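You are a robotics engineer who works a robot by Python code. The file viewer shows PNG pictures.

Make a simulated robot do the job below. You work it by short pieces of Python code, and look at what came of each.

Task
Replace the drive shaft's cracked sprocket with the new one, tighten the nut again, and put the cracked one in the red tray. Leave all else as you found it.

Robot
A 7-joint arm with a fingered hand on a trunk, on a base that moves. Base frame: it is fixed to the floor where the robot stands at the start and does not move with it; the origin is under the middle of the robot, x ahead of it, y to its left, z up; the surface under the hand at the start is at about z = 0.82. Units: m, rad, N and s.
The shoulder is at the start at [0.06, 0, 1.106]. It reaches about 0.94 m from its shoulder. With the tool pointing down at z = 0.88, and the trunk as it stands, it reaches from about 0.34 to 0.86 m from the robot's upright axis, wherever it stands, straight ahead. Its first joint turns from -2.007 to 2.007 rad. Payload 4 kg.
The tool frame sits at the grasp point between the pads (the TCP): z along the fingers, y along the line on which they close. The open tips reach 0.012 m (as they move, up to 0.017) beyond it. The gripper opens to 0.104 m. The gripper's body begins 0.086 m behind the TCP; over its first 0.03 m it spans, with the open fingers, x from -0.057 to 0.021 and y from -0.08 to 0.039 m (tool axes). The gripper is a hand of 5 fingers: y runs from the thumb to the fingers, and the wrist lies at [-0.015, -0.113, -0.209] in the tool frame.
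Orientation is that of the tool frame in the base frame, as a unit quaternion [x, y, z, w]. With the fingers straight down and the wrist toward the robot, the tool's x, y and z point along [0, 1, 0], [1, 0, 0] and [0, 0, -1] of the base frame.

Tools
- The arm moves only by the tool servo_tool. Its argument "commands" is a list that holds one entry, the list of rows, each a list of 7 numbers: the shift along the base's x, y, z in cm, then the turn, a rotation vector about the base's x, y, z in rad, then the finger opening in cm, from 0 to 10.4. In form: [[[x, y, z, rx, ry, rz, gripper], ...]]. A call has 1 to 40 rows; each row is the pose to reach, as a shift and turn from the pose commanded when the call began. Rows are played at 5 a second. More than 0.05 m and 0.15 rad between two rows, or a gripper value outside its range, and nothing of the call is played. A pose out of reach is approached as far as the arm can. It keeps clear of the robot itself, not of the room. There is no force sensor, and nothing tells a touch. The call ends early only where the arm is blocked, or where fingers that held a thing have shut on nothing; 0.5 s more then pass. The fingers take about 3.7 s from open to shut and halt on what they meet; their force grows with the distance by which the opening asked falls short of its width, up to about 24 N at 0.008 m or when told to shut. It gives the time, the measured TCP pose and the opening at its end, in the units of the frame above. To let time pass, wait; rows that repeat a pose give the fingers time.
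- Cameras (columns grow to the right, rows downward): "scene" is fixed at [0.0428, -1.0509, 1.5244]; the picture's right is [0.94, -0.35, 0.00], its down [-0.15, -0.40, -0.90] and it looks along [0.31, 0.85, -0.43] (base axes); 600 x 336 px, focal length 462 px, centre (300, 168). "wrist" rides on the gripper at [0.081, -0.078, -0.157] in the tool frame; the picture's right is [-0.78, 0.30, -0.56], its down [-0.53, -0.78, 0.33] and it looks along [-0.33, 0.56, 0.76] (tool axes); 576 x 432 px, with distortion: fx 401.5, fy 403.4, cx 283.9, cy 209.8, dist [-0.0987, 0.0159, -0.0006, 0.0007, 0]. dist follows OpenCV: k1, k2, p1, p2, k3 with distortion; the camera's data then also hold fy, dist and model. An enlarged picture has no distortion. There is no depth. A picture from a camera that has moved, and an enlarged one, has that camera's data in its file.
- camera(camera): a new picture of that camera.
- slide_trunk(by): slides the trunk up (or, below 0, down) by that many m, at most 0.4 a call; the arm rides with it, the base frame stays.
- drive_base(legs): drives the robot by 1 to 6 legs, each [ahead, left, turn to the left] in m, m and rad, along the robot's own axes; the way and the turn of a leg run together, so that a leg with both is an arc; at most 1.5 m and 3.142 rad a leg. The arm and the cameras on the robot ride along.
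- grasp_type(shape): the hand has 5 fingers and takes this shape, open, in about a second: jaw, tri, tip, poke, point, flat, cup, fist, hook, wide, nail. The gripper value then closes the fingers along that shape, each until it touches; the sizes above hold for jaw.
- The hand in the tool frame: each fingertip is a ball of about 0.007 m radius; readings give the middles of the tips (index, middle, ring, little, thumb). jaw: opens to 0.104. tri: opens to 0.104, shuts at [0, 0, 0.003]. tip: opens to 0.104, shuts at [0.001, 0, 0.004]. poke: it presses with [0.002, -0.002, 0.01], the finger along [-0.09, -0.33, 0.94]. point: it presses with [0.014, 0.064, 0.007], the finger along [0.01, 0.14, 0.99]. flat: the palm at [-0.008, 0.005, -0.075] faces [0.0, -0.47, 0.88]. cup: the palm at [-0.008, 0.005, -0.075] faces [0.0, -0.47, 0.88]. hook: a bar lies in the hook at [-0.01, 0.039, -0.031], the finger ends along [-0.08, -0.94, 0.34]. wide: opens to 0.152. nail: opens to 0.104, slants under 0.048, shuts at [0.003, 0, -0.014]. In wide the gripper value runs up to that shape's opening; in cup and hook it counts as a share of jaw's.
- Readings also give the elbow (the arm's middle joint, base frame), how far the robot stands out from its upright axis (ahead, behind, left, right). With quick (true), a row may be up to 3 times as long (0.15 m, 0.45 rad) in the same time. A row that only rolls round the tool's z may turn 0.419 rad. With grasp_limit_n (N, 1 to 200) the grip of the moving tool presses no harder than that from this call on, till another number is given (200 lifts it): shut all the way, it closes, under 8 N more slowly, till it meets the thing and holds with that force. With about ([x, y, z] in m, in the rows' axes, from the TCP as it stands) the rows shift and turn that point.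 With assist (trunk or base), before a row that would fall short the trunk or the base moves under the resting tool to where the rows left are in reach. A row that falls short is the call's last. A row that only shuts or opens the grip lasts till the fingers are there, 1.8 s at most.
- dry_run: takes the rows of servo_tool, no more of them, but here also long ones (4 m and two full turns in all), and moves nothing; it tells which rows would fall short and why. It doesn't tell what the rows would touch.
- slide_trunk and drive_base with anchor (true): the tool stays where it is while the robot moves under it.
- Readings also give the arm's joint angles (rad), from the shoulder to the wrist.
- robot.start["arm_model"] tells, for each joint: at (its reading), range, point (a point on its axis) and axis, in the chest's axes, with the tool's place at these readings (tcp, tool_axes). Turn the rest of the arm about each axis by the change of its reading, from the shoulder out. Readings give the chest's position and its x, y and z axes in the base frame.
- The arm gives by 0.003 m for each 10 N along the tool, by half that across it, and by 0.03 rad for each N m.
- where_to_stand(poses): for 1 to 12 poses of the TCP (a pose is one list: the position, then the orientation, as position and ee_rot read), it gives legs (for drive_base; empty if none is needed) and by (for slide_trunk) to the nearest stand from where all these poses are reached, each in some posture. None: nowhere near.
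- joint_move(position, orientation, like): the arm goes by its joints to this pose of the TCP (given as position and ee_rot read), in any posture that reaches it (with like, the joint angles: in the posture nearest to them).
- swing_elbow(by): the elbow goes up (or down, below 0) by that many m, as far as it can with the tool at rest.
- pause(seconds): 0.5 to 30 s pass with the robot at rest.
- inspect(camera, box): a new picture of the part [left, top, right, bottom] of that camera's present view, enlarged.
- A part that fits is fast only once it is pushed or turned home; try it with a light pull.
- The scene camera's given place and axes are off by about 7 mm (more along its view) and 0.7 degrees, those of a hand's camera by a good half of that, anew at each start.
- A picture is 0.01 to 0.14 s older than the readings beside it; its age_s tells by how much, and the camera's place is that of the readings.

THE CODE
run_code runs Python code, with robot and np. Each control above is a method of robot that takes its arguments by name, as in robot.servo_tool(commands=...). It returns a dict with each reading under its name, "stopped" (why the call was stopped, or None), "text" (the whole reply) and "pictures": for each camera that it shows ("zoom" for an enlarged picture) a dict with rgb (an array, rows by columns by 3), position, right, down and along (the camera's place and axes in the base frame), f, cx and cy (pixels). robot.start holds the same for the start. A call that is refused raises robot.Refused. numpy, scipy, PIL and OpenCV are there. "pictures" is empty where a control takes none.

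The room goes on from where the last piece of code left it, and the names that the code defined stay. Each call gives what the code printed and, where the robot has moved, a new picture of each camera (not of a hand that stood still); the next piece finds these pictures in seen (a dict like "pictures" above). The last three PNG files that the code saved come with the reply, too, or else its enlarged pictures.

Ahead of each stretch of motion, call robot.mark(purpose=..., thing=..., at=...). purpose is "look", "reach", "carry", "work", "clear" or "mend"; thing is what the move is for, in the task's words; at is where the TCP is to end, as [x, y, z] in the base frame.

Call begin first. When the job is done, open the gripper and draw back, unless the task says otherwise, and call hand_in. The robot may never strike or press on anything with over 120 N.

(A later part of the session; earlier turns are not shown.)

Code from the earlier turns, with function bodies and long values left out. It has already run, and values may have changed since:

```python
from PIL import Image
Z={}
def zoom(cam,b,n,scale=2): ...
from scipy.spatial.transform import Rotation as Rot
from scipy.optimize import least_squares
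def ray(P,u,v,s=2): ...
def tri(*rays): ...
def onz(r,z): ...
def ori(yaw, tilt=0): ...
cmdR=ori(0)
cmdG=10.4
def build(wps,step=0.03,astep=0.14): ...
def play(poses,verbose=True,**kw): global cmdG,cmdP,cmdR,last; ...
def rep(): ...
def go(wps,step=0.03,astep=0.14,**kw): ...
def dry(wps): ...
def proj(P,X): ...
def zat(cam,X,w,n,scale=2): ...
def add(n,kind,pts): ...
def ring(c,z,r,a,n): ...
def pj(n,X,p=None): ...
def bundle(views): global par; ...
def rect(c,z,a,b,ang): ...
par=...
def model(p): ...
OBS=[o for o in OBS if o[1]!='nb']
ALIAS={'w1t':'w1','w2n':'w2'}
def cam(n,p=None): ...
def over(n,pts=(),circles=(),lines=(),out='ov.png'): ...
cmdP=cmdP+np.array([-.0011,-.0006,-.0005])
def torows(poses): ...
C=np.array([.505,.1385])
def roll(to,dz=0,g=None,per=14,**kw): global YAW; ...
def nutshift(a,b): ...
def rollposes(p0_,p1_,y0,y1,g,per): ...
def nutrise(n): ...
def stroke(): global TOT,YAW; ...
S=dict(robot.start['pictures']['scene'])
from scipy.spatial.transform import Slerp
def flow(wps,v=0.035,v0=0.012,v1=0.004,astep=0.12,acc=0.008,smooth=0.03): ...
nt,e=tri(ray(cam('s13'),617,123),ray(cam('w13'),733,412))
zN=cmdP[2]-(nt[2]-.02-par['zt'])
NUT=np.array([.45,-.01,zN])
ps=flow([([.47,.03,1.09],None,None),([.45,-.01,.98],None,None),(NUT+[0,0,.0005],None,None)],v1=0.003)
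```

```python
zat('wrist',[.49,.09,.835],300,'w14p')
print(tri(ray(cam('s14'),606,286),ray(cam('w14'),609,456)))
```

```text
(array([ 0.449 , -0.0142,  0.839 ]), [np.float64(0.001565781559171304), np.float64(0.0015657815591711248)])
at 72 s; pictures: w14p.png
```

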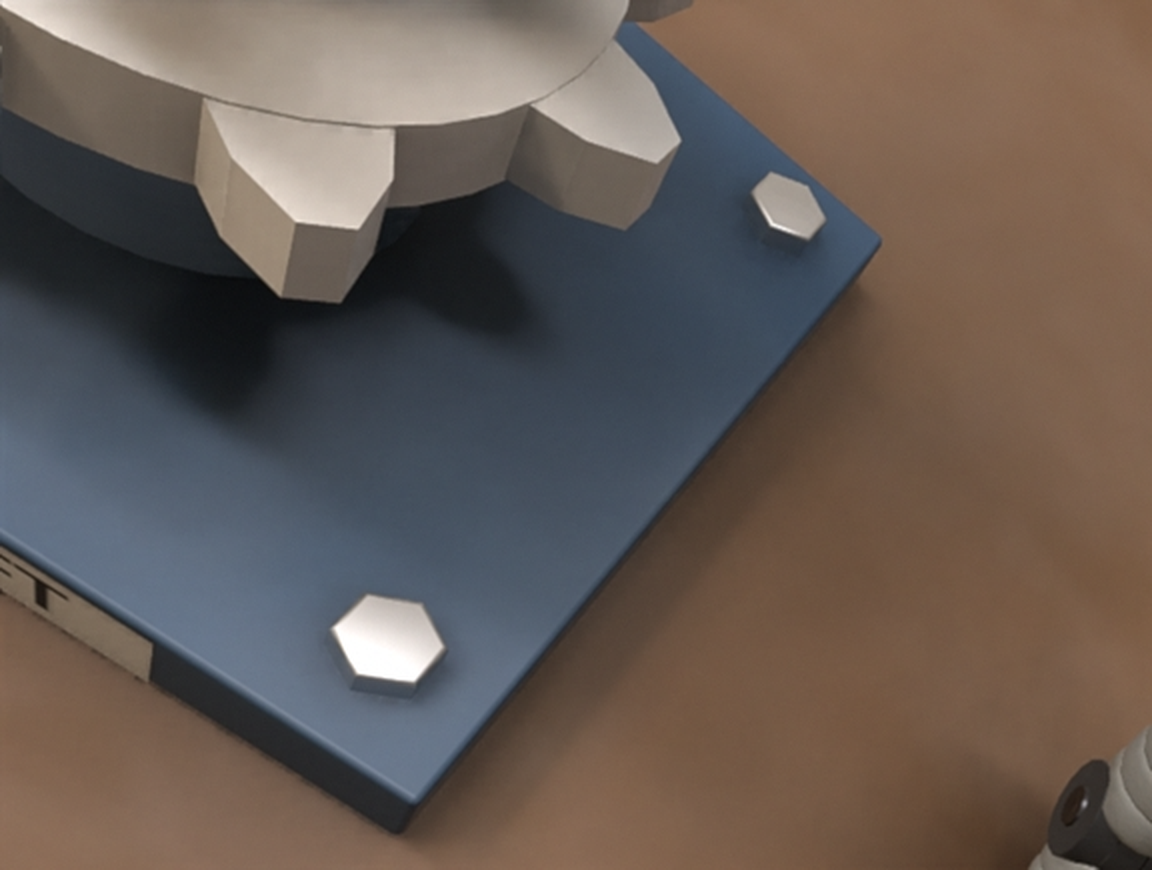

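```python
ALIAS['w14p']='w14'
add('w14p','bo',[(388,638),(788,205)]);add('w14p','pl',[(414,806),(883,240)]);add('w14p','tb',[(398,837)]);add('w14p','t1',[(328,226),(669,152)])
add('w8','bo',[(113,521),(355,814),(371,339)]);add('w8','pl',[(41,523),(376,295)]);add('w8','t1',[(218,542),(252,676),(381,732)]);add('w8','t2',[(281,501),(327,677),(478,742),(371,356)])
add('w9','bo',[(96,565),(381,811),(331,347)]);add('w9','pl',[(24,574),(328,300)]);add('w9','t1',[(208,574),(262,701),(397,736)]);add('w9','t2',[(267,548),(338,705),(338,381)])
add('w13','bo',[(78,312),(258,861)]);add('w13','pl',[(63,252)])
add('w3','nut',[(579,436)])
add('w8','nA',[(743,436)]);add('s8','nA',[(611,265.5)]);add('w9','nB',[(731,442)]);add('s9','nB',[(611,262)])
add('s13','fA',[(617,123)]);add('w13','fA',[(733,412)]);add('s14','fB',[(606,286)]);add('w14','fB',[(609,456)])
OBS=[o for o in OBS if o[2] not in [(821,563),(322,451),(541,640)]]
par.update(nAz=1.061,nBz=1.062,fAx=.505,fAy=.135,fAz=1.098,fBx=.449,fBy=-.014,fBz=.839)
model0=model
def model(p):
    m=model0(p)
    for k in('nA','nB'): m[k]=np.array([[p['cx'],p['cy'],p[k+'z']]])
    for k in('fA','fB'): m[k]=np.array([[p[k+'x'],p[k+'y'],p[k+'z']]])
    return m
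VIEWS=['w_shaft','w1','w2','w3','w8','w9','w13','w14']
def bundle(views):
    global par
    for n in views:
        for k in range(6): par.setdefault(n+'_'+str(k),0.)
    keys=list(par)
    def res(x):
        p=dict(zip(keys,x));m=model(p);out=[];cache={};cams={}
        for n,kind,uv in OBS:
            if n not in cams: cams[n]=cam(n,p)
            if (n,kind) not in cache: cache[n,kind]=proj(cams[n],m[kind])*2-.5
            q=cache[n,kind]-uv; out+=list(q[np.argmin((q**2).sum(1))]/1.5)
        out+=[p['w%d'%k]/(0.003 if k<3 else 0.005) for k in range(6)]+[p['s%d'%k]/(0.007 if k<3 else 0.01) for k in range(6)]
        for n in views: out+=[p[n+'_%d'%k]/(0.0005 if k<3 else 0.0015) for k in range(6)]
        return np.array(out)
    s=least_squares(res,[par[k] for k in keys],x_scale=[1 if k in('a','ap','na') else .001 for k in keys])
    par=dict(zip(keys,s.x)); sd=np.sqrt(np.diag(np.linalg.pinv(s.jac.T@s.jac)))
    print('rms px',np.sqrt(np.mean(s.fun[:2*len(OBS)]**2))*1.5)
    print(', '.join('%s %.4f±%.4f'%(k,par[k],e) for k,e in zip(keys,sd) if '_' not in k))
    for n in views: print(n,np.array([par[n+'_%d'%k] for k in range(6)]))
    return s
s=bundle(VIEWS)
for (n,k,uv),e in zip(OBS,s.fun[:2*len(OBS)].reshape(-1,2)*1.5):
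    if np.abs(e).max()>3: print(n,k,uv,e.round(1))
```

```text
rms px 1.4006025591175004
cx 0.5055±0.0002, cy 0.1381±0.0002, zn 1.0606±0.0028, z3 1.0283±0.0028, z2 0.9522±0.0029, z1 0.8761±0.0029, rt 0.0501±0.0001, a -3.2272±0.1554, zp 0.8339±0.0029, pa 0.0595±0.0001, pb 0.0694±0.0002, ap -3.3556±0.1556, zb 0.8384±0.0029, ba 0.0468±0.0001, bb 0.0568±0.0001, zt 0.8233±0.0029, nx 0.4503±0.0010, ny -0.2482±0.0008, nz 0.8594±0.0029, nr 0.0182±0.0001, na -22.2816±0.3353, w0 0.0050±0.0016, w1 -0.0039±0.0010, w2 0.0036±0.0021, w3 -0.0029±0.0016, w4 -0.0061±0.0013, w5 0.0010±0.0020, s0 0.0043±0.0033, s1 0.0040±0.0035, s2 0.0063±0.0029, s3 -0.0013±0.0019, s4 -0.0047±0.0024, s5 -0.0046±0.0013, nAz 1.0628±0.0028, nBz 1.0636±0.0028, fAx 0.5053±0.0004, fAy 0.1347±0.0004, fAz 1.1001±0.0028, fBx 0.4494±0.0005, fBy -0.0124±0.0005, fBz 0.8429±0.0029
w_shaft [ 0.0008  0.0001  0.0005 -0.0001  0.0001  0.0006]
w1 [-0.0003 -0.0006  0.0003  0.0001  0.0005 -0.0006]
w2 [ 0.0002 -0.     -0.0006  0.0004 -0.0007 -0.0006]
w3 [ 0.0007  0.0001 -0.     -0.0002  0.0011 -0.0002]
w8 [-0.0007  0.0001 -0.0002 -0.001  -0.0006  0.0008]
w9 [ 0.0001 -0.     -0.0001 -0.0004  0.0001  0.0006]
w13 [ 0.0001 -0.     -0.      0.0003  0.0002 -0.0004]
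w14 [-0.0008  0.0003  0.0003  0.0007 -0.0013 -0.0003]
w_shaft t3 (533, 387) [3.  1.1]
w1 t3 (668, 147) [-3.5 -0.3]
w1 t3 (887, 386) [-0.8  3.6]
w1 t3 (391, 375) [-1.4 -4.3]
w1 t2 (378, 607) [4.5 0.5]
s_top t2 (648, 620) [-3.1 -1.1]
w_shaft t1 (311, 324) [ 3.8 -0.1]
w_shaft t1 (283, 493) [ 3.3 -0.4]
w1 t1 (277, 498) [ 0.5 -4.2]
w8 pl (41, 523) [ 1.3 -3.1]
w8 t1 (218, 542) [ 0.5 -3.4]
w9 t2 (267, 548) [ 0.7 -5.8]
w9 t2 (338, 381) [-3.1  2.1]
at 72 s; pictures: none, as the robot has not moved
```

```python
def tcpof(n):
    P=Z[n]; return P['position']-P['cmdR'].apply([.081,-.078,-.157])
for n in VIEWS: print(n,(tcpof(n)-Z[n]['cmdP'])*1000,(Z[n]['tcp']-Z[n]['cmdP'])*1000)
tp=np.array([[0.0088,0.0243,0.0038],[-0.009,0.0238,0.0042],[0.0002,-0.0262,0.0032]])
ims=[]
for sn,wn,t in (('s13','w13',tp),('s14','w14',tp),('s2','w2',np.array([[0.009,0.045,0.004],[-0.009,0.045,0.004],[0.0003,-0.045,0.0027]]))):
    T=(tcpof(wn)+Z[wn]['tcp'])/2+Z[wn]['cmdR'].apply(t)
    over(sn,circles=[(x,.007) for x in T],out='tmp.png'); ims.append(np.array(Image.open('tmp.png')))
im=np.vstack([ims[0][80:230,420:820],ims[1][250:400,420:820],ims[2][170:370,400:800]])
import os; os.remove('tmp.png')
Image.fromarray(im).resize((800,1000),Image.LANCZOS).save('o1.png')
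```

```text
w_shaft [-0.5  0.6 -1.6] [0. 0. 0.]
w1 [-1.9521 -1.1066  0.    ] [-1.5 -0.8 -1.7]
w2 [-1.4173 -1.0878 -0.6   ] [-0.8 -0.5  0.3]
w3 [ 0.1827 -0.6878 -0.4   ] [-0.2  0.5  0.7]
w8 [-0.1003 -0.6375 -2.7   ] [ 0.6  0.6 -2. ]
w9 [ 0.6636 -1.0872 -2.4   ] [ 0.2  0.4 -1.3]
w13 [ 0.9    -2.4    -0.5507] [ 0.5    -0.8    -0.0507]
w14 [ 0.2    -2.      2.1845] [-0.5    -1.3     2.2845]
at 72 s; pictures: o1.png
```

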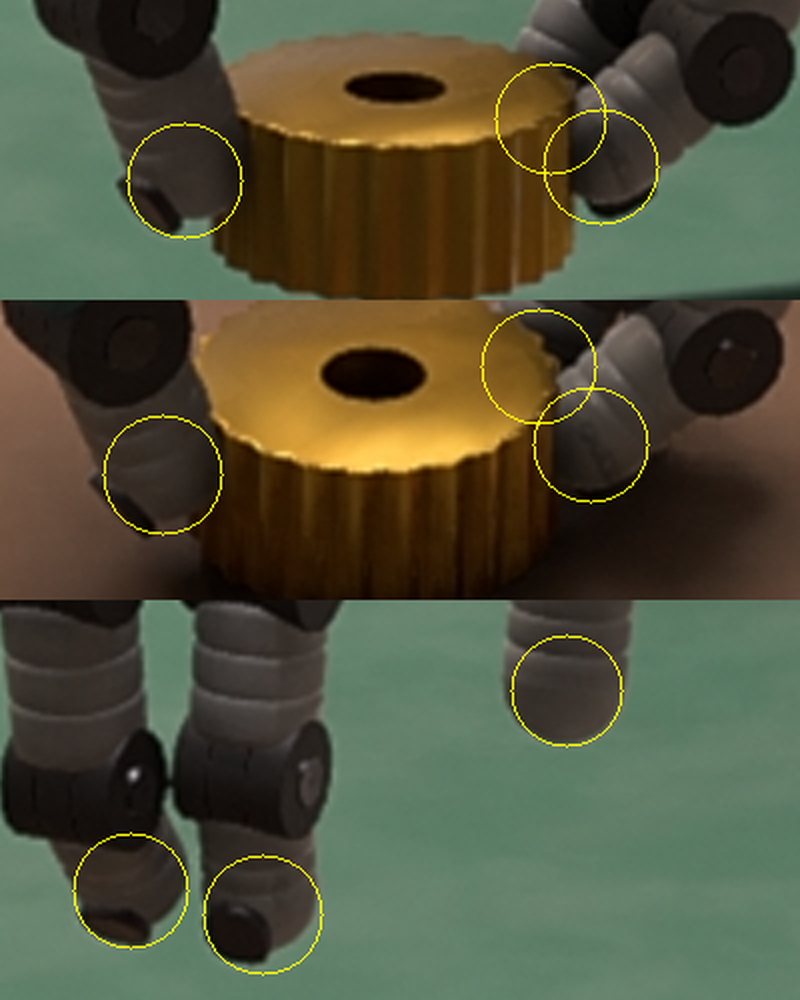

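```python
def bundle(views):
    global par
    for n in views:
        for k in range(6): par.setdefault(n+'_'+str(k),0.)
    keys=list(par)
    def res(x):
        p=dict(zip(keys,x));m=model(p);out=[];cache={};cams={}
        for n,kind,uv in OBS:
            if n not in cams: cams[n]=cam(n,p)
            if (n,kind) not in cache: cache[n,kind]=proj(cams[n],m[kind])*2-.5
            q=cache[n,kind]-uv; out+=list(q[np.argmin((q**2).sum(1))]/1.5)
        out+=[p['w%d'%k]/(0.003 if k<3 else 0.005) for k in range(6)]+[p['s%d'%k]/(0.007 if k<3 else 0.01) for k in range(6)]+[(p['zt']-.8213)/.0003]
        for n in views: out+=[p[n+'_%d'%k]/(0.0005 if k<3 else 0.0015) for k in range(6)]
        return np.array(out)
    s=least_squares(res,[par[k] for k in keys],x_scale=[1 if k in('a','ap','na') else .001 for k in keys])
    par=dict(zip(keys,s.x))
    print(', '.join('%s %.4f'%(k,par[k]) for k in keys if '_' not in k))
    return s
s=bundle(VIEWS)
C=np.array([par['cx'],par['cy']])
YS=20.5
G3=np.array([*C,par['z3']-.006+.0035])+ori(YS).apply([0,.002,0]);print(G3)
robot.mark(purpose='clear',thing='nut',at=[.45,-.01,.88])
ps=[(cmdP.copy(),cmdR,5.6)]
play(ps,verbose=False)
robot.mark(purpose='reach',thing='top sprocket',at=[float(x) for x in G3])
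play(flow([([.45,-.01,.90],None,6),([.46,.01,1.075],ori(10),9),([*G3[:2],1.08],ori(YS),9.8),([*G3[:2],1.045],None,None)],v1=0.008,smooth=.025))
zat('scene',[*C,1.04],100,'s15');zat('wrist',[*C,1.03],340,'w15')
T=tcpof('w15')+cmdR.apply(np.array(last['fingertips']))
over('w15',circles=[(T[i],.007) for i in (0,1,4)],lines=[ring(T[i][:2],par['z3'],.007,0,20) for i in (0,1,4)],out='w15.png')
```

```text
cx 0.5055, cy 0.1381, zn 1.0587, z3 1.0264, z2 0.9502, z1 0.8741, rt 0.0501, a -3.2241, zp 0.8320, pa 0.0595, pb 0.0694, ap -3.3522, zb 0.8364, ba 0.0469, bb 0.0568, zt 0.8213, nx 0.4503, ny -0.2483, nz 0.8574, nr 0.0182, na -22.2793, w0 0.0040, w1 -0.0033, w2 0.0050, w3 -0.0029, w4 -0.0061, w5 0.0009, s0 0.0043, s1 0.0054, s2 0.0065, s3 -0.0015, s4 -0.0047, s5 -0.0046, nAz 1.0609, nBz 1.0618, fAx 0.5053, fAy 0.1347, fAz 1.0982, fBx 0.4494, fBy -0.0124, fBz 0.8410
[0.5074 0.1388 1.0239]
t 79.2 pos [0.5078, 0.1386, 1.0457] err mm [ 0.4 -0.2  0.7] rot err deg [-0.09  0.07  0.12] w 0.0965
 tips [[0.0088, 0.0557, 0.0037], [-0.0079, 0.0562, 0.0044], [-0.0248, -0.0077, -0.0539], [-0.0364, -0.0077, -0.0626], [0.0008, -0.0555, 0.0037]]
 q [-0.154, 0.19, 0.093, 1.974, 0.162, 0.342, -0.255] trunk [-0.686, 0.304]
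at 79 s; pictures: scene, wrist, s15.png, w15.png
```

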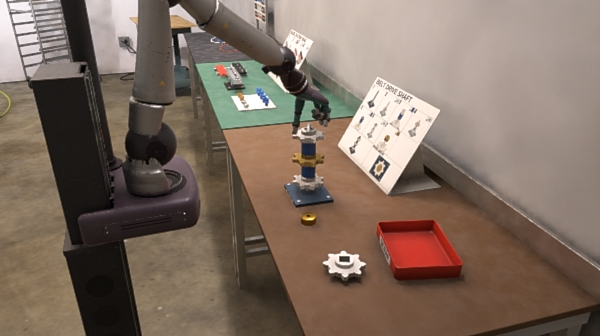

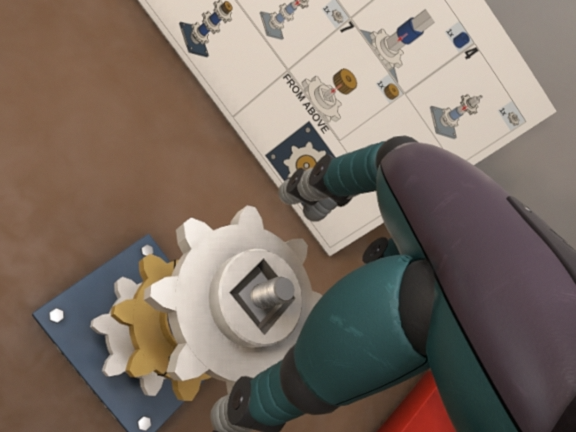

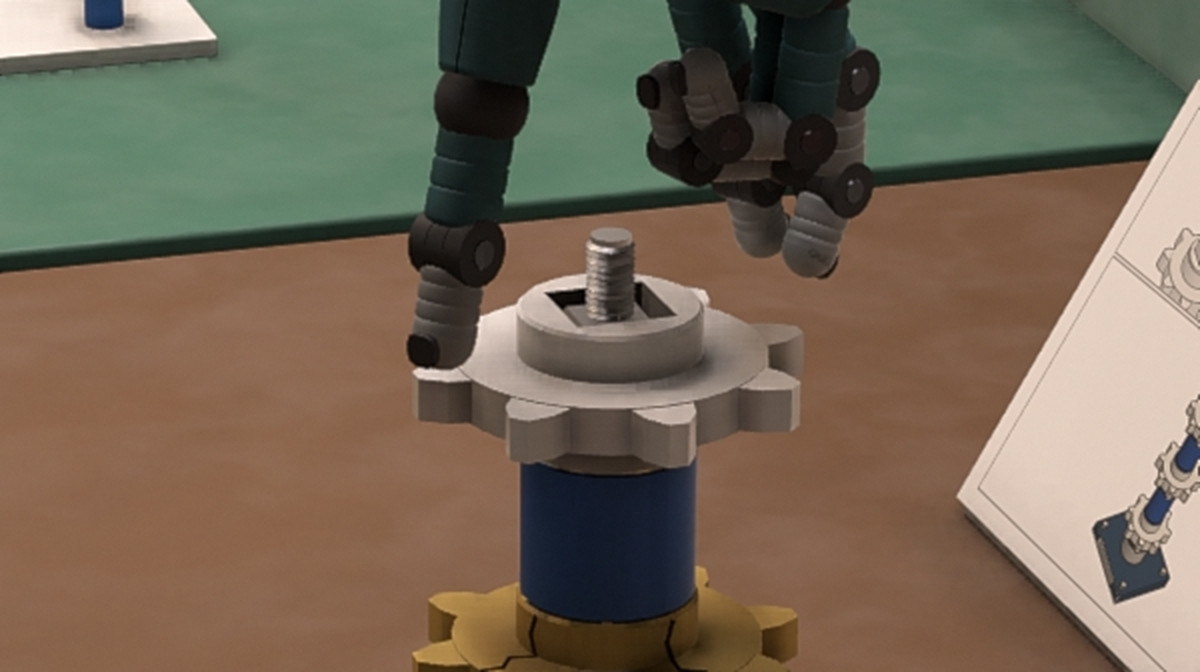

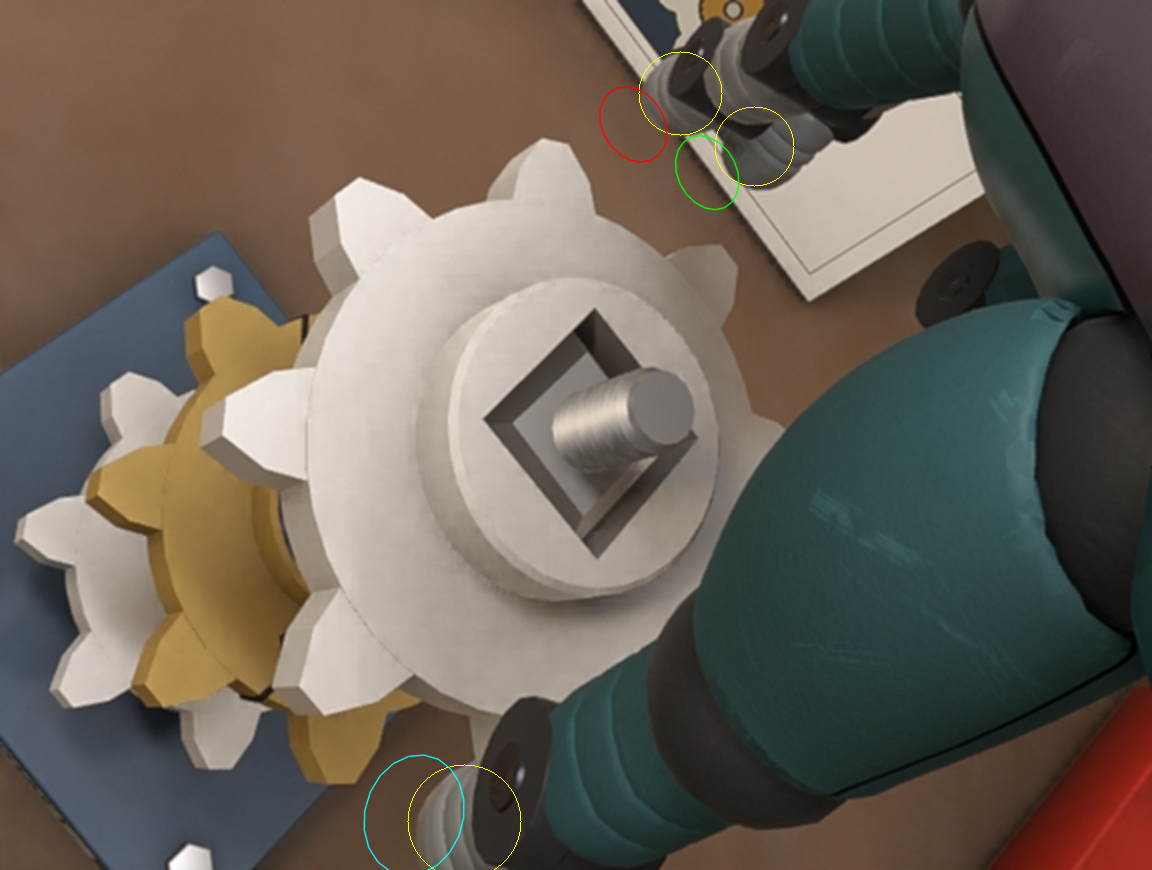

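```python
play(build([(G3,None,9.4,0.008)])+[(G3,cmdR,0)],grasp_limit_n=15)
zat('scene',[*C,1.04],100,'s16');zat('wrist',[*C,1.03],380,'w16')
```

```text
t 81.9 pos [0.5062, 0.1378, 1.0248] err mm [-1.2 -1.   0.9] rot err deg [-0.09  0.07  0.02] w 0.0761
 tips [[0.0069, 0.0443, 0.0039], [-0.0077, 0.0461, 0.0041], [-0.0246, -0.0071, -0.0621], [-0.0354, -0.0077, -0.0664], [0.0003, -0.0451, 0.0025]]
 q [-0.143, 0.227, 0.105, 2.002, 0.176, 0.278, -0.276] trunk [-0.686, 0.304]
at 82 s; pictures: scene, wrist, s16.png, w16.png
```

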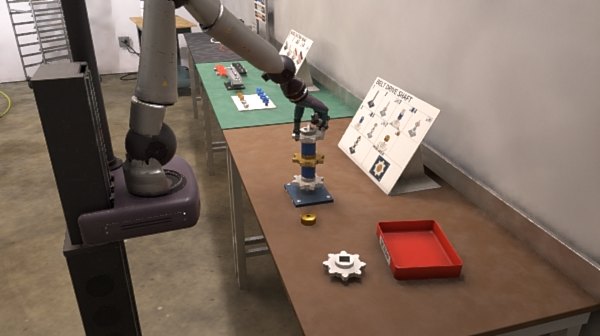

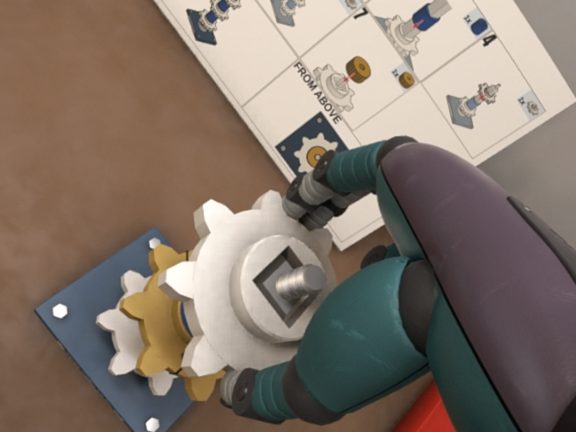

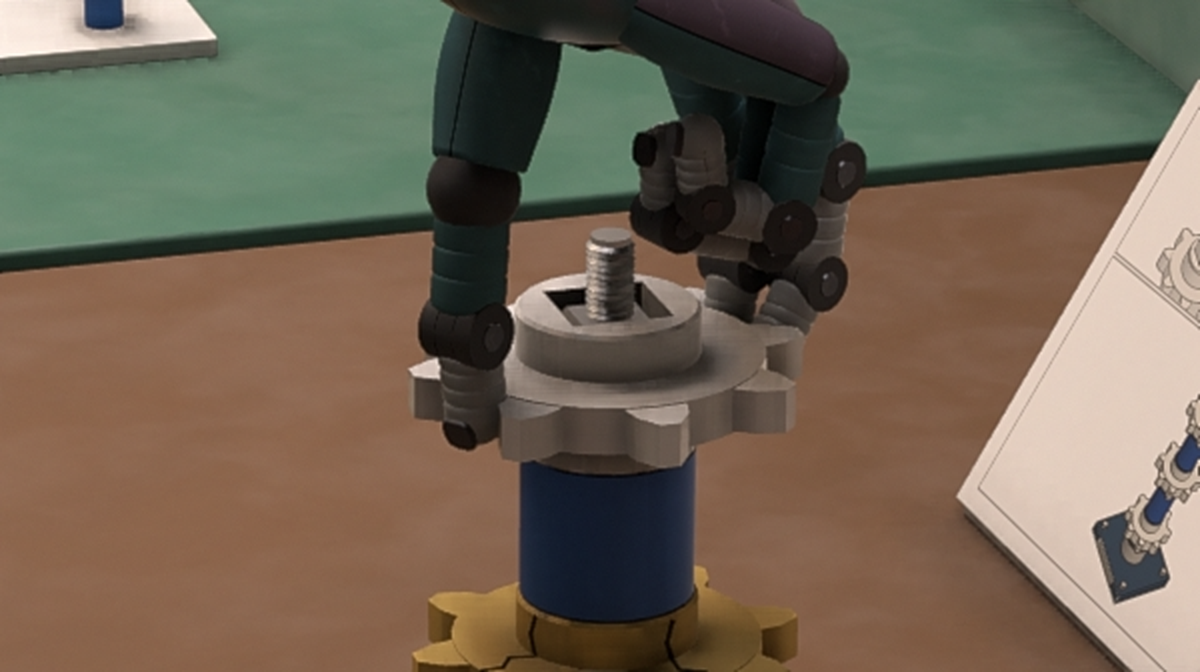

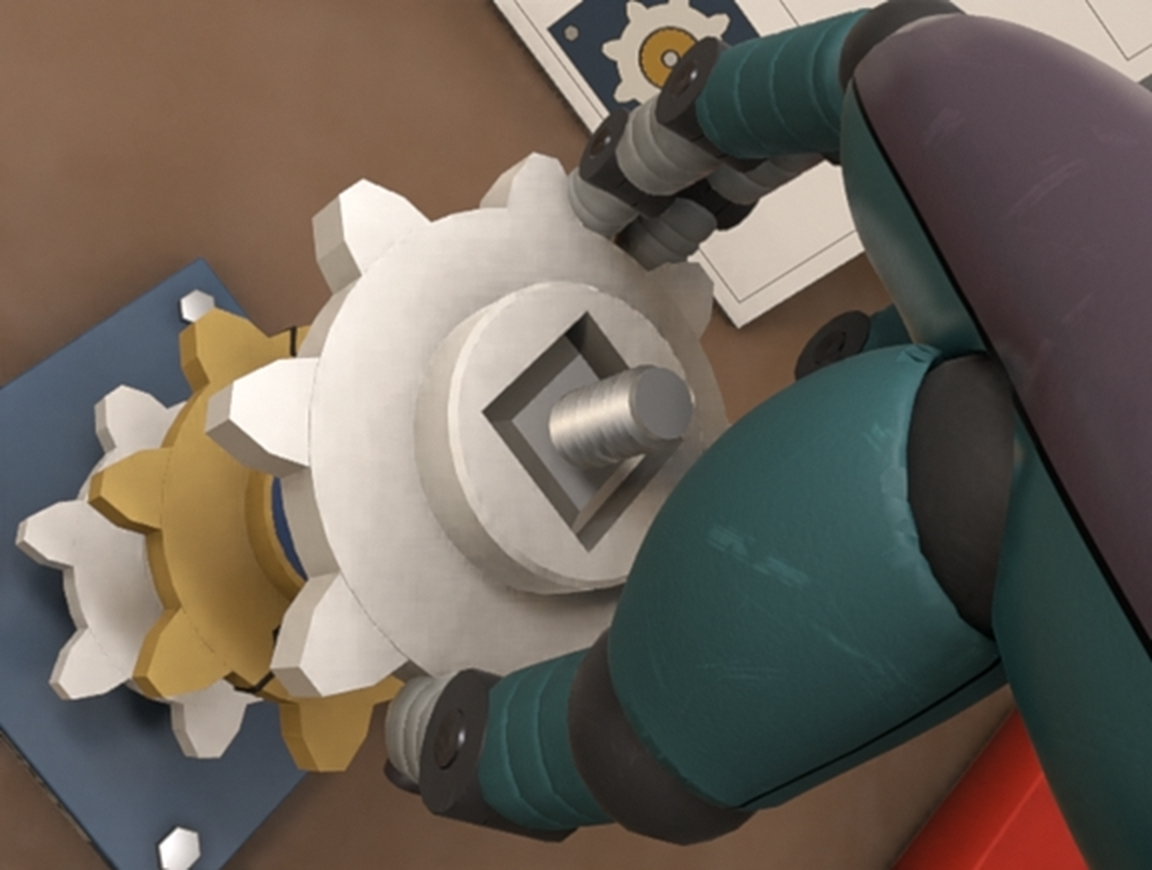

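```python
SP3=np.array([.585,-.015,par['zt']+.018+.0035])
robot.mark(purpose='carry',thing='top sprocket',at=[float(x) for x in SP3])
G3c=G3-ori(YS).apply([0,.0013,0])
go([(G3c+[0,0,.003],None,None,.004),(G3c+[0,0,.036],None,None,.006),(G3c+[0,0,.068],None,None,.011)])
zat('scene',[*C,1.05],100,'s17');zat('wrist',[*C,1.1],380,'w17')
```

```text
t 84.5 pos [0.5064, 0.1371, 1.0931] err mm [ 0.2 -1.2  1.2] rot err deg [0.   0.   0.02] w 0.0768
 tips [[0.0076, 0.0432, 0.0045], [-0.008, 0.0463, 0.0037], [-0.0243, -0.0055, -0.0656], [-0.0377, -0.0062, -0.0704], [-0.0008, -0.044, 0.0029]]
 q [-0.161, 0.113, 0.082, 1.908, 0.133, 0.485, -0.216] trunk [-0.686, 0.304]
at 84 s; pictures: scene, wrist, s17.png, w17.png
```

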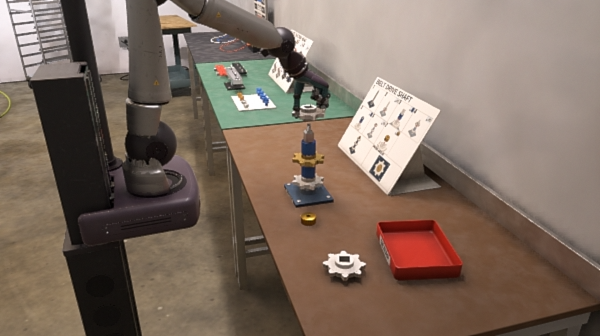

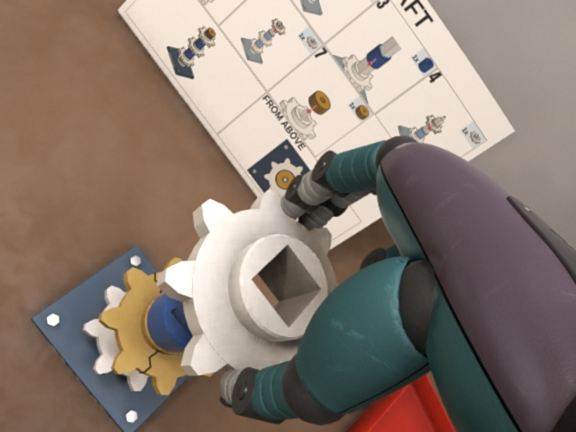

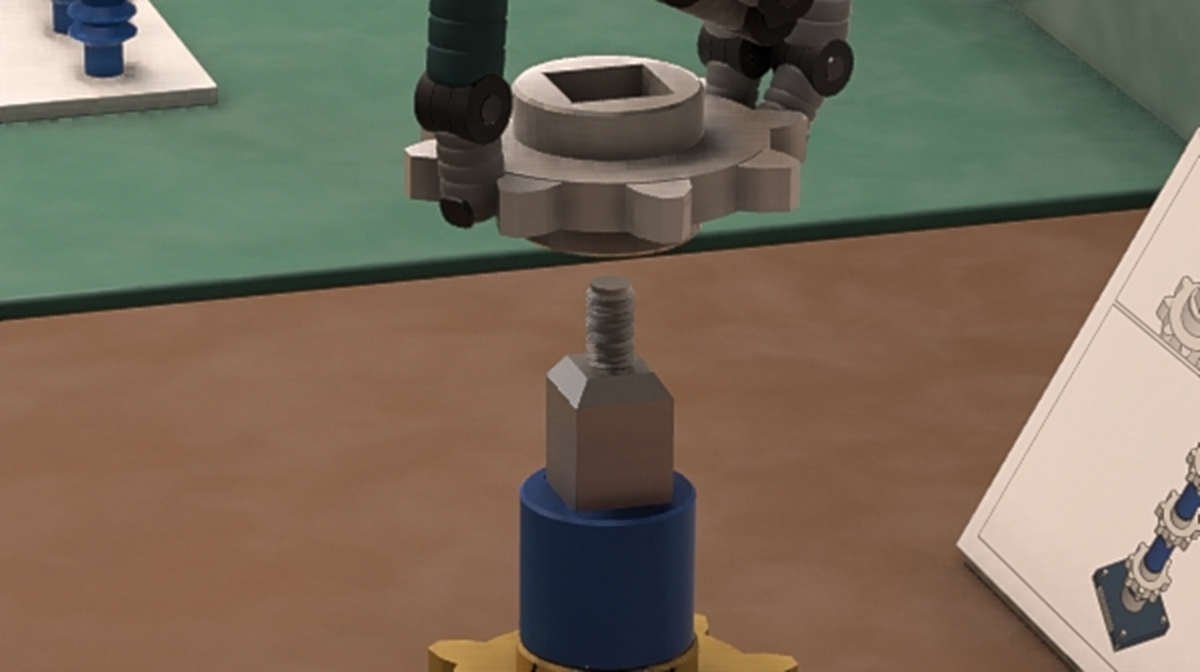

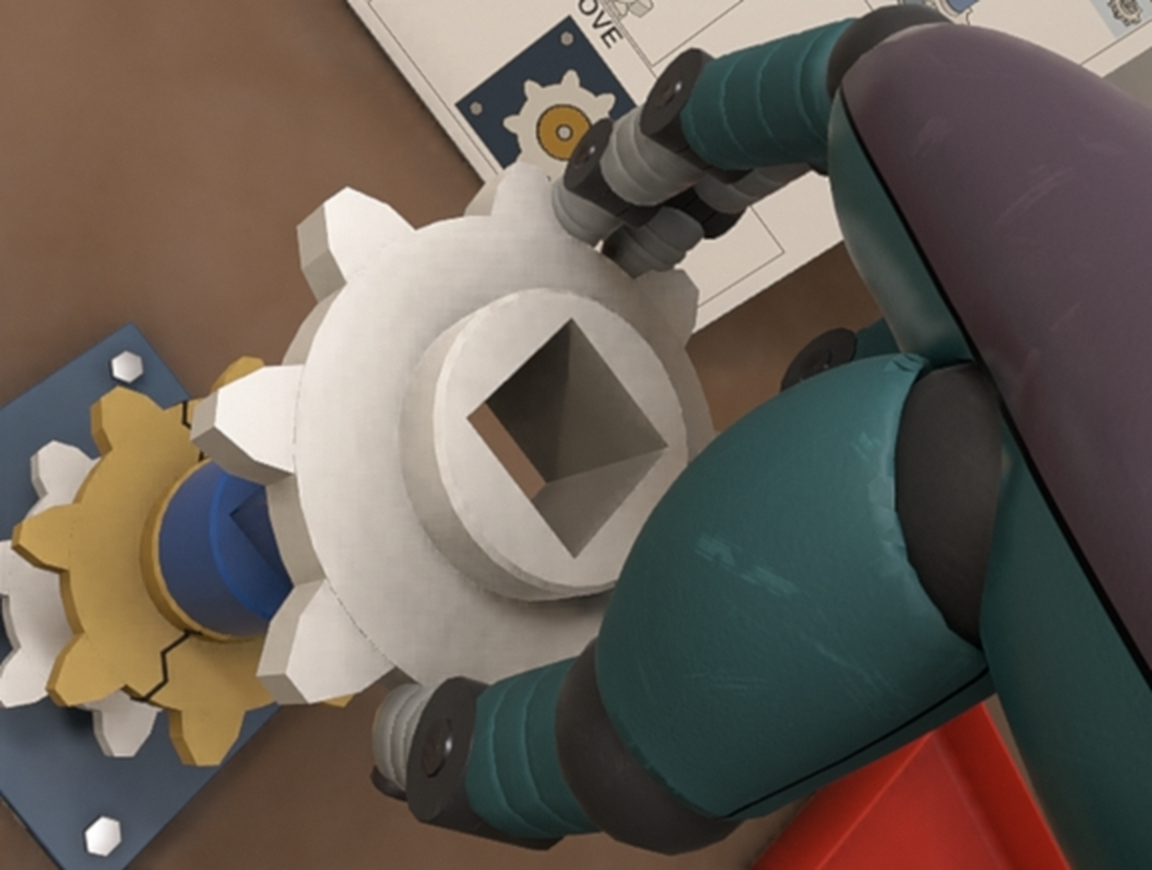

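```python
SP3=np.array([.59,-.03,par['zt']+.018+.0035+.0005])
robot.mark(purpose='carry',thing='top sprocket',at=[float(x) for x in SP3])
ps=flow([([.56,.01,1.092],None,None),([.59,-.03,.99],None,None),(SP3,None,None)],v1=0.003)
print(robot.dry_run(commands=[[[float(x) for x in r] for r in torows(ps)]])['text'])
play(ps)
zat('scene',SP3,100,'s18');zat('wrist',SP3,380,'w18')
```

```text
every row is in reach
fingertips at the last pose, as now bent (base frame): [[0.629, -0.007, 0.84], [0.637, -0.021, 0.84], [0.594, -0.055, 0.909], [0.598, -0.067, 0.914], [0.549, -0.046, 0.841]]
t 89.2 pos [0.5881, -0.0311, 0.8439] err mm [-1.9 -1.1  0.6] rot err deg [-0.16 -0.03  0.02] w 0.0781
 tips [[0.0076, 0.0432, 0.0045], [-0.0078, 0.0462, 0.0041], [-0.0243, -0.0055, -0.0656], [-0.0377, -0.0062, -0.0704], [0.0006, -0.0452, 0.0027]]
 q [0.581, 0.869, 0.499, 1.789, 0.698, 0.037, -1.395] trunk [-0.686, 0.304]
at 89 s; pictures: scene, wrist, s18.png, w18.png
```

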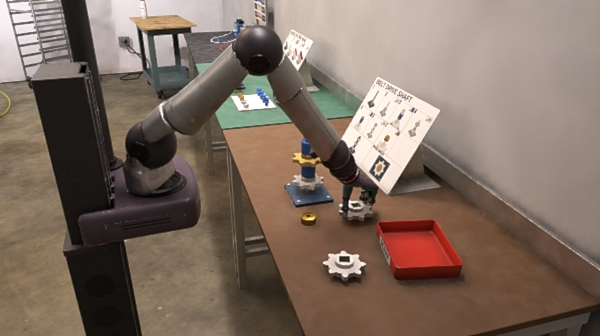

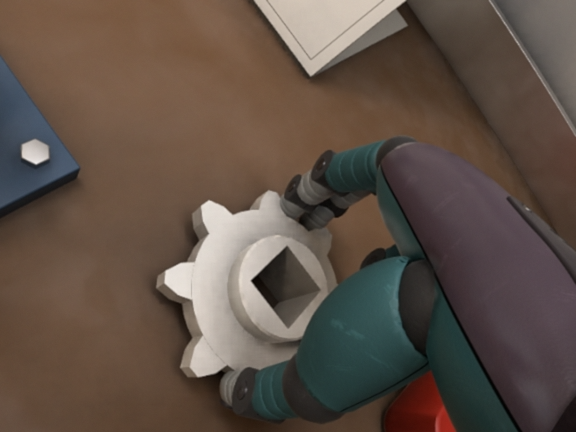

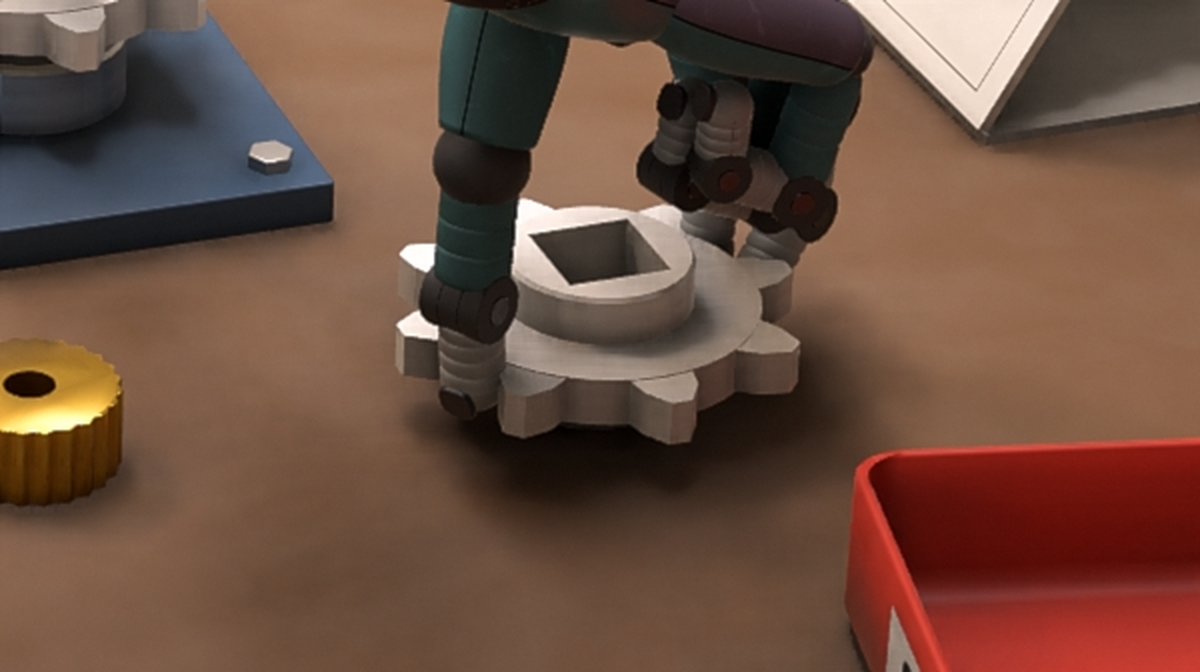

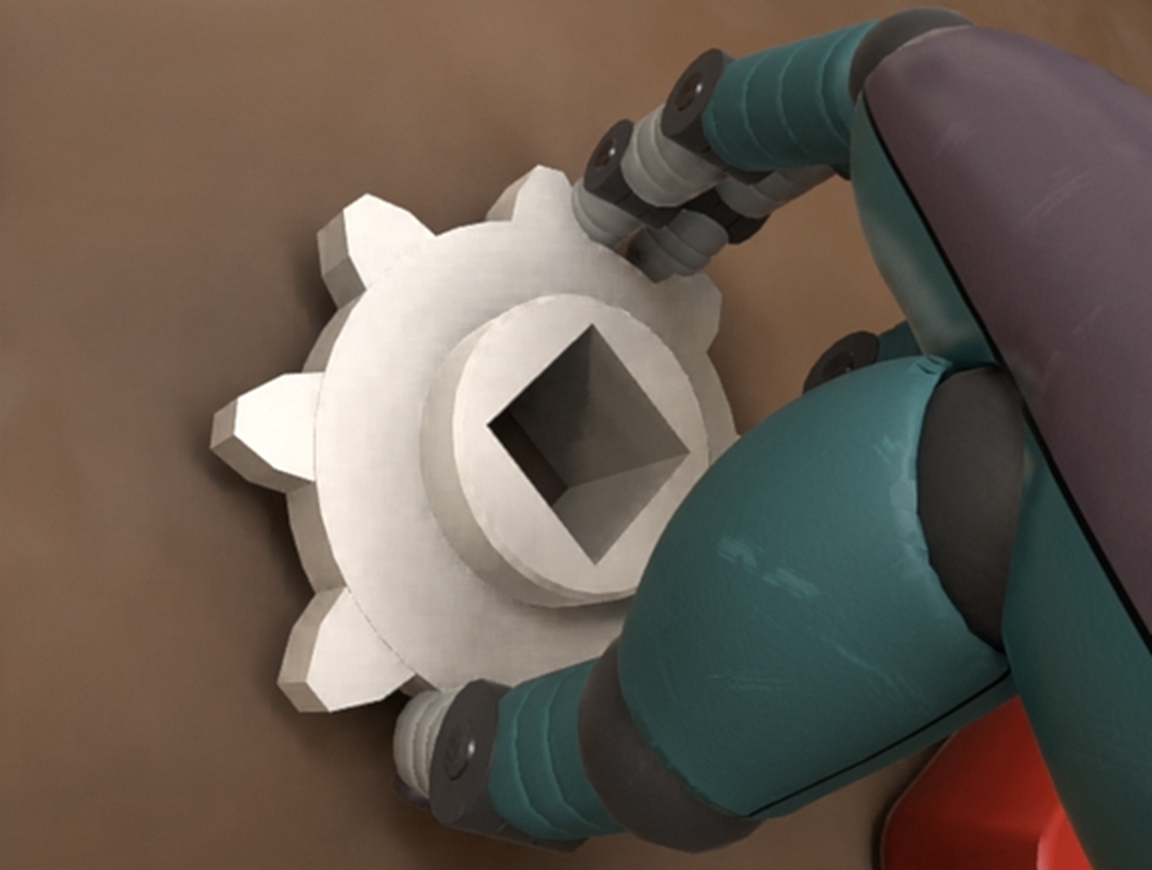

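```python
MB=ring((0,0),.018,.0182,45,4);MT=ring((0,0),.006,.0501,0,8)
def fitpose(obs,p0_,yaw0,flat=False,M=None):
    M=M or {'b':MB,'t':MT}
    def res(x):
        R=Rot.from_rotvec([x[4],x[5],0])*Rot.from_euler('z',x[3]);out=[]
        for n,k,pts in obs:
            q=pj(n,R.apply(M[k])+x[:3])
            for uv in pts:
                d=q-uv;out+=list(d[np.argmin((d**2).sum(1))])
        if flat: out+=[x[4]*1e4,x[5]*1e4]
        return np.array(out)
    s=least_squares(res,[*p0_,np.radians(yaw0),0,0],x_scale=[.001]*3+[.02]*3)
    print('centre',s.x[:3],'yaw %.1f tilt x %.1f y %.1f'%tuple(np.degrees(s.x[3:])),'rms %.1f'%np.sqrt(np.mean(s.fun**2)))
    return s.x
x=fitpose([('w18','b',[(486,425),(593,324),(688,450),(595,564)]),('w18','t',[(550,168),(354,203),(235,417),(317,696)]),('s18','b',[(528,234),(628,219),(670,268),(569,284)]),('s18','t',[(685,398),(512,396),(797,345)])],SP3-[0,0,.004],-3)
print('bottom',x[2]-.018,'in tool',cmdR.inv().apply(x[:3]-cmdP))
x=fitpose([('w17','b',[(466,417),(571,317),(668,444),(574,557)]),('w17','t',[(335,196),(215,409),(298,688)]),('s17','b',[(541,71),(642,64),(675,94),(572,102)]),('s17','t',[(677,196),(510,193),(795,163)])],[*C,1.088],-3)
print('in tool',cmdR.inv().apply(x[:3]-Z['w17']['cmdP']))
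# shaft yaw and size from its vertical edges
for uv in [(547,376),(577,409),(673,401)]: print(onz(ray(cam('s17'),*uv),1.0294)[:2]-C)
```

```text
centre [ 0.5867 -0.0296  0.8398] yaw -2.7 tilt x -1.7 y -0.6 rms 2.1
bottom 0.8217745440232893 in tool [ 0.0015 -0.0029  0.0035]
centre [0.5047 0.1397 1.0887] yaw -2.6 tilt x -0.3 y -0.2 rms 1.2
in tool [ 0.0018 -0.0009  0.0033]
[-0.0118  0.0126]
[-0.0127 -0.0109]
[ 0.0112 -0.0137]
at 89 s; pictures: none, as the robot has not moved
```

```python
robot.mark(purpose='clear',thing='top sprocket',at=[.59,-.03,.9])
play([(cmdP.copy(),cmdR,9.5)],verbose=False)
YP=-3.3
GP=np.array([*C,.9945])+ori(YP).apply([0,.0005,0])
robot.mark(purpose='reach',thing='spacer',at=[float(x) for x in GP])
play(flow([([.59,-.03,.91],None,9.5),([.565,.0,1.085],ori(10),7.5),([*GP[:2],1.09],ori(YP),6.2),([*GP[:2],1.02],None,None)],v1=0.008,smooth=.025))
zat('scene',[*C,1.02],100,'s19');zat('wrist',[*C,1.01],340,'w19')
zat('scene',[.53,-.03,.84],100,'s19t')
```

```text
t 95.3 pos [0.5066, 0.1369, 1.0207] err mm [ 0.6 -1.1  0.7] rot err deg [-0.08 -0.08  0.06] w 0.0636
 tips [[0.0082, 0.0378, 0.0036], [-0.0087, 0.0385, 0.004], [-0.0249, -0.0073, -0.0553], [-0.0363, -0.0085, -0.061], [-0.0005, -0.0377, 0.0043]]
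 q [-0.634, 0.244, -0.298, 2.007, -0.541, 0.349, 0.88] trunk [-0.686, 0.304]
at 95 s; pictures: scene, wrist, s19.png, w19.png, s19t.png
```

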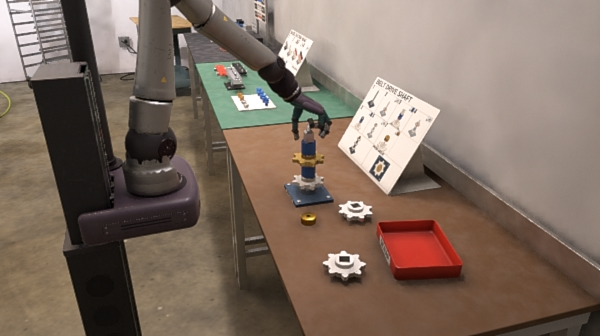

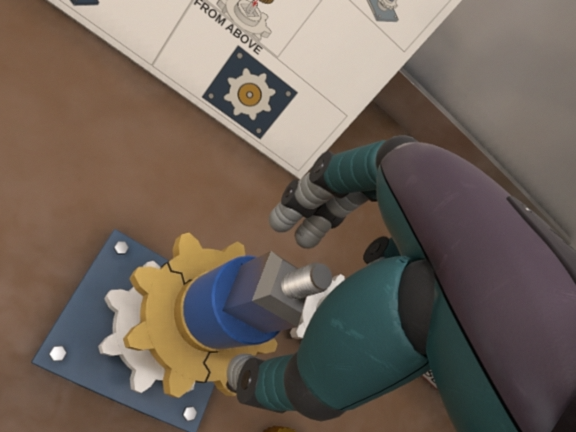

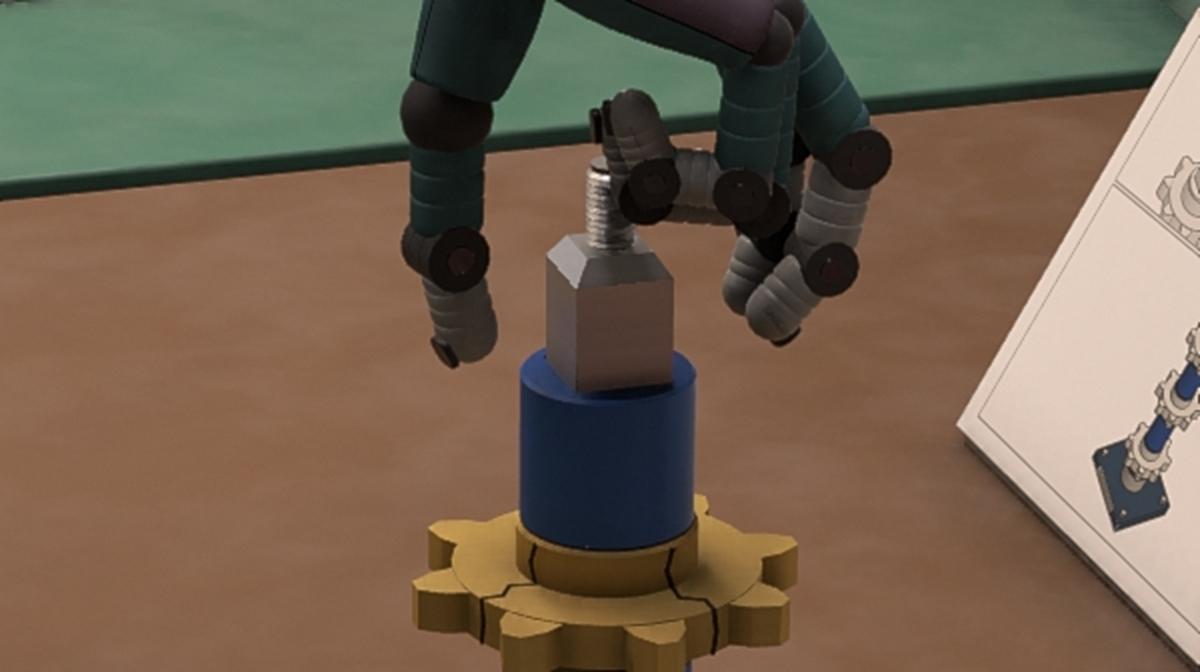

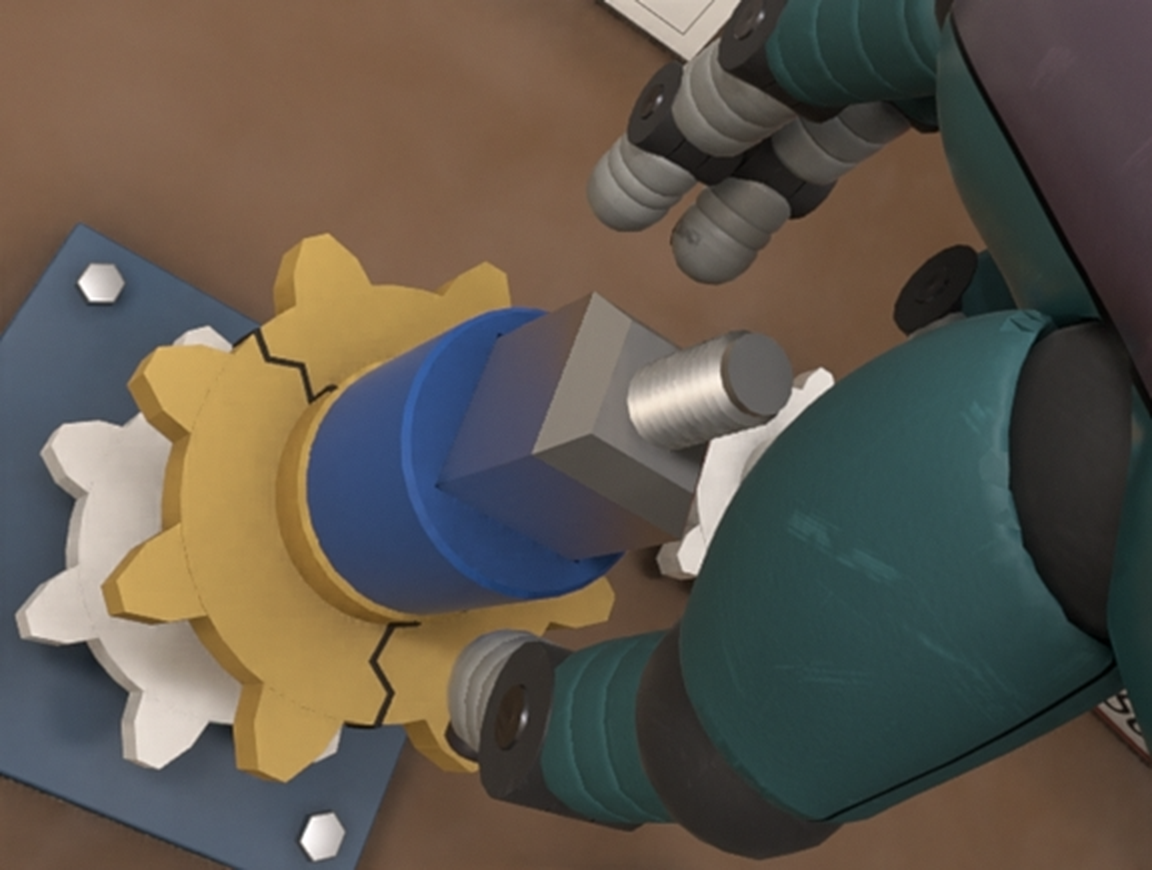

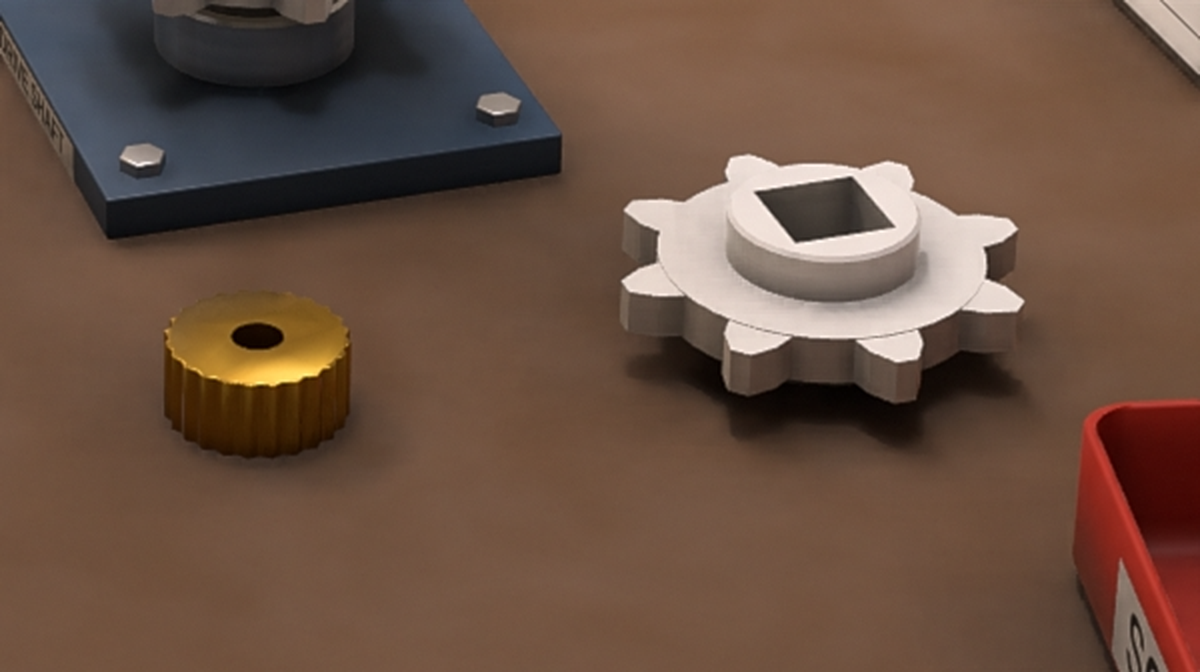

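```python
cmdP=cmdP+np.array([0,-.0009,.0005])
GP[2]=.9955
play(build([(GP,None,5.6,0.007)])+[(GP,cmdR,0)],grasp_limit_n=15)
zat('scene',[*C,1.02],100,'s20');zat('wrist',[*C,1.02],380,'w20')
MS={'c':ring((0,0),0,.0125*2**.5,45,4),'d':ring((0,0),.006,.0095*2**.5,45,4),'s':np.array([[0,0,.0275]])}
x=fitpose([('w19','c',[(533,451),(594,291),(683,540)]),('w19','d',[(590,432),(632,320)]),('w19','s',[(760,375)]),('s17','c',[(547,376),(577,409),(673,401)]),('s17','s',[(610,284)])],[*C,1.029],-3,flat=True,M=MS)
```

```text
t 98.1 pos [0.5054, 0.1382, 0.9965] err mm [-0.6  0.2  1. ] rot err deg [-0.08  0.08  0.22] w 0.0361
 tips [[0.0095, 0.0249, 0.0044], [-0.0085, 0.0239, 0.0039], [-0.0252, -0.0066, -0.061], [-0.0357, -0.0076, -0.0677], [0.0002, -0.027, 0.003]]
 q [-0.675, 0.297, -0.346, 2.033, -0.595, 0.278, 0.958] trunk [-0.686, 0.304]
centre [0.5065 0.1375 1.0297] yaw -4.6 tilt x -0.0 y 0.0 rms 3.8
at 98 s; pictures: scene, wrist, s20.png, w20.png
```

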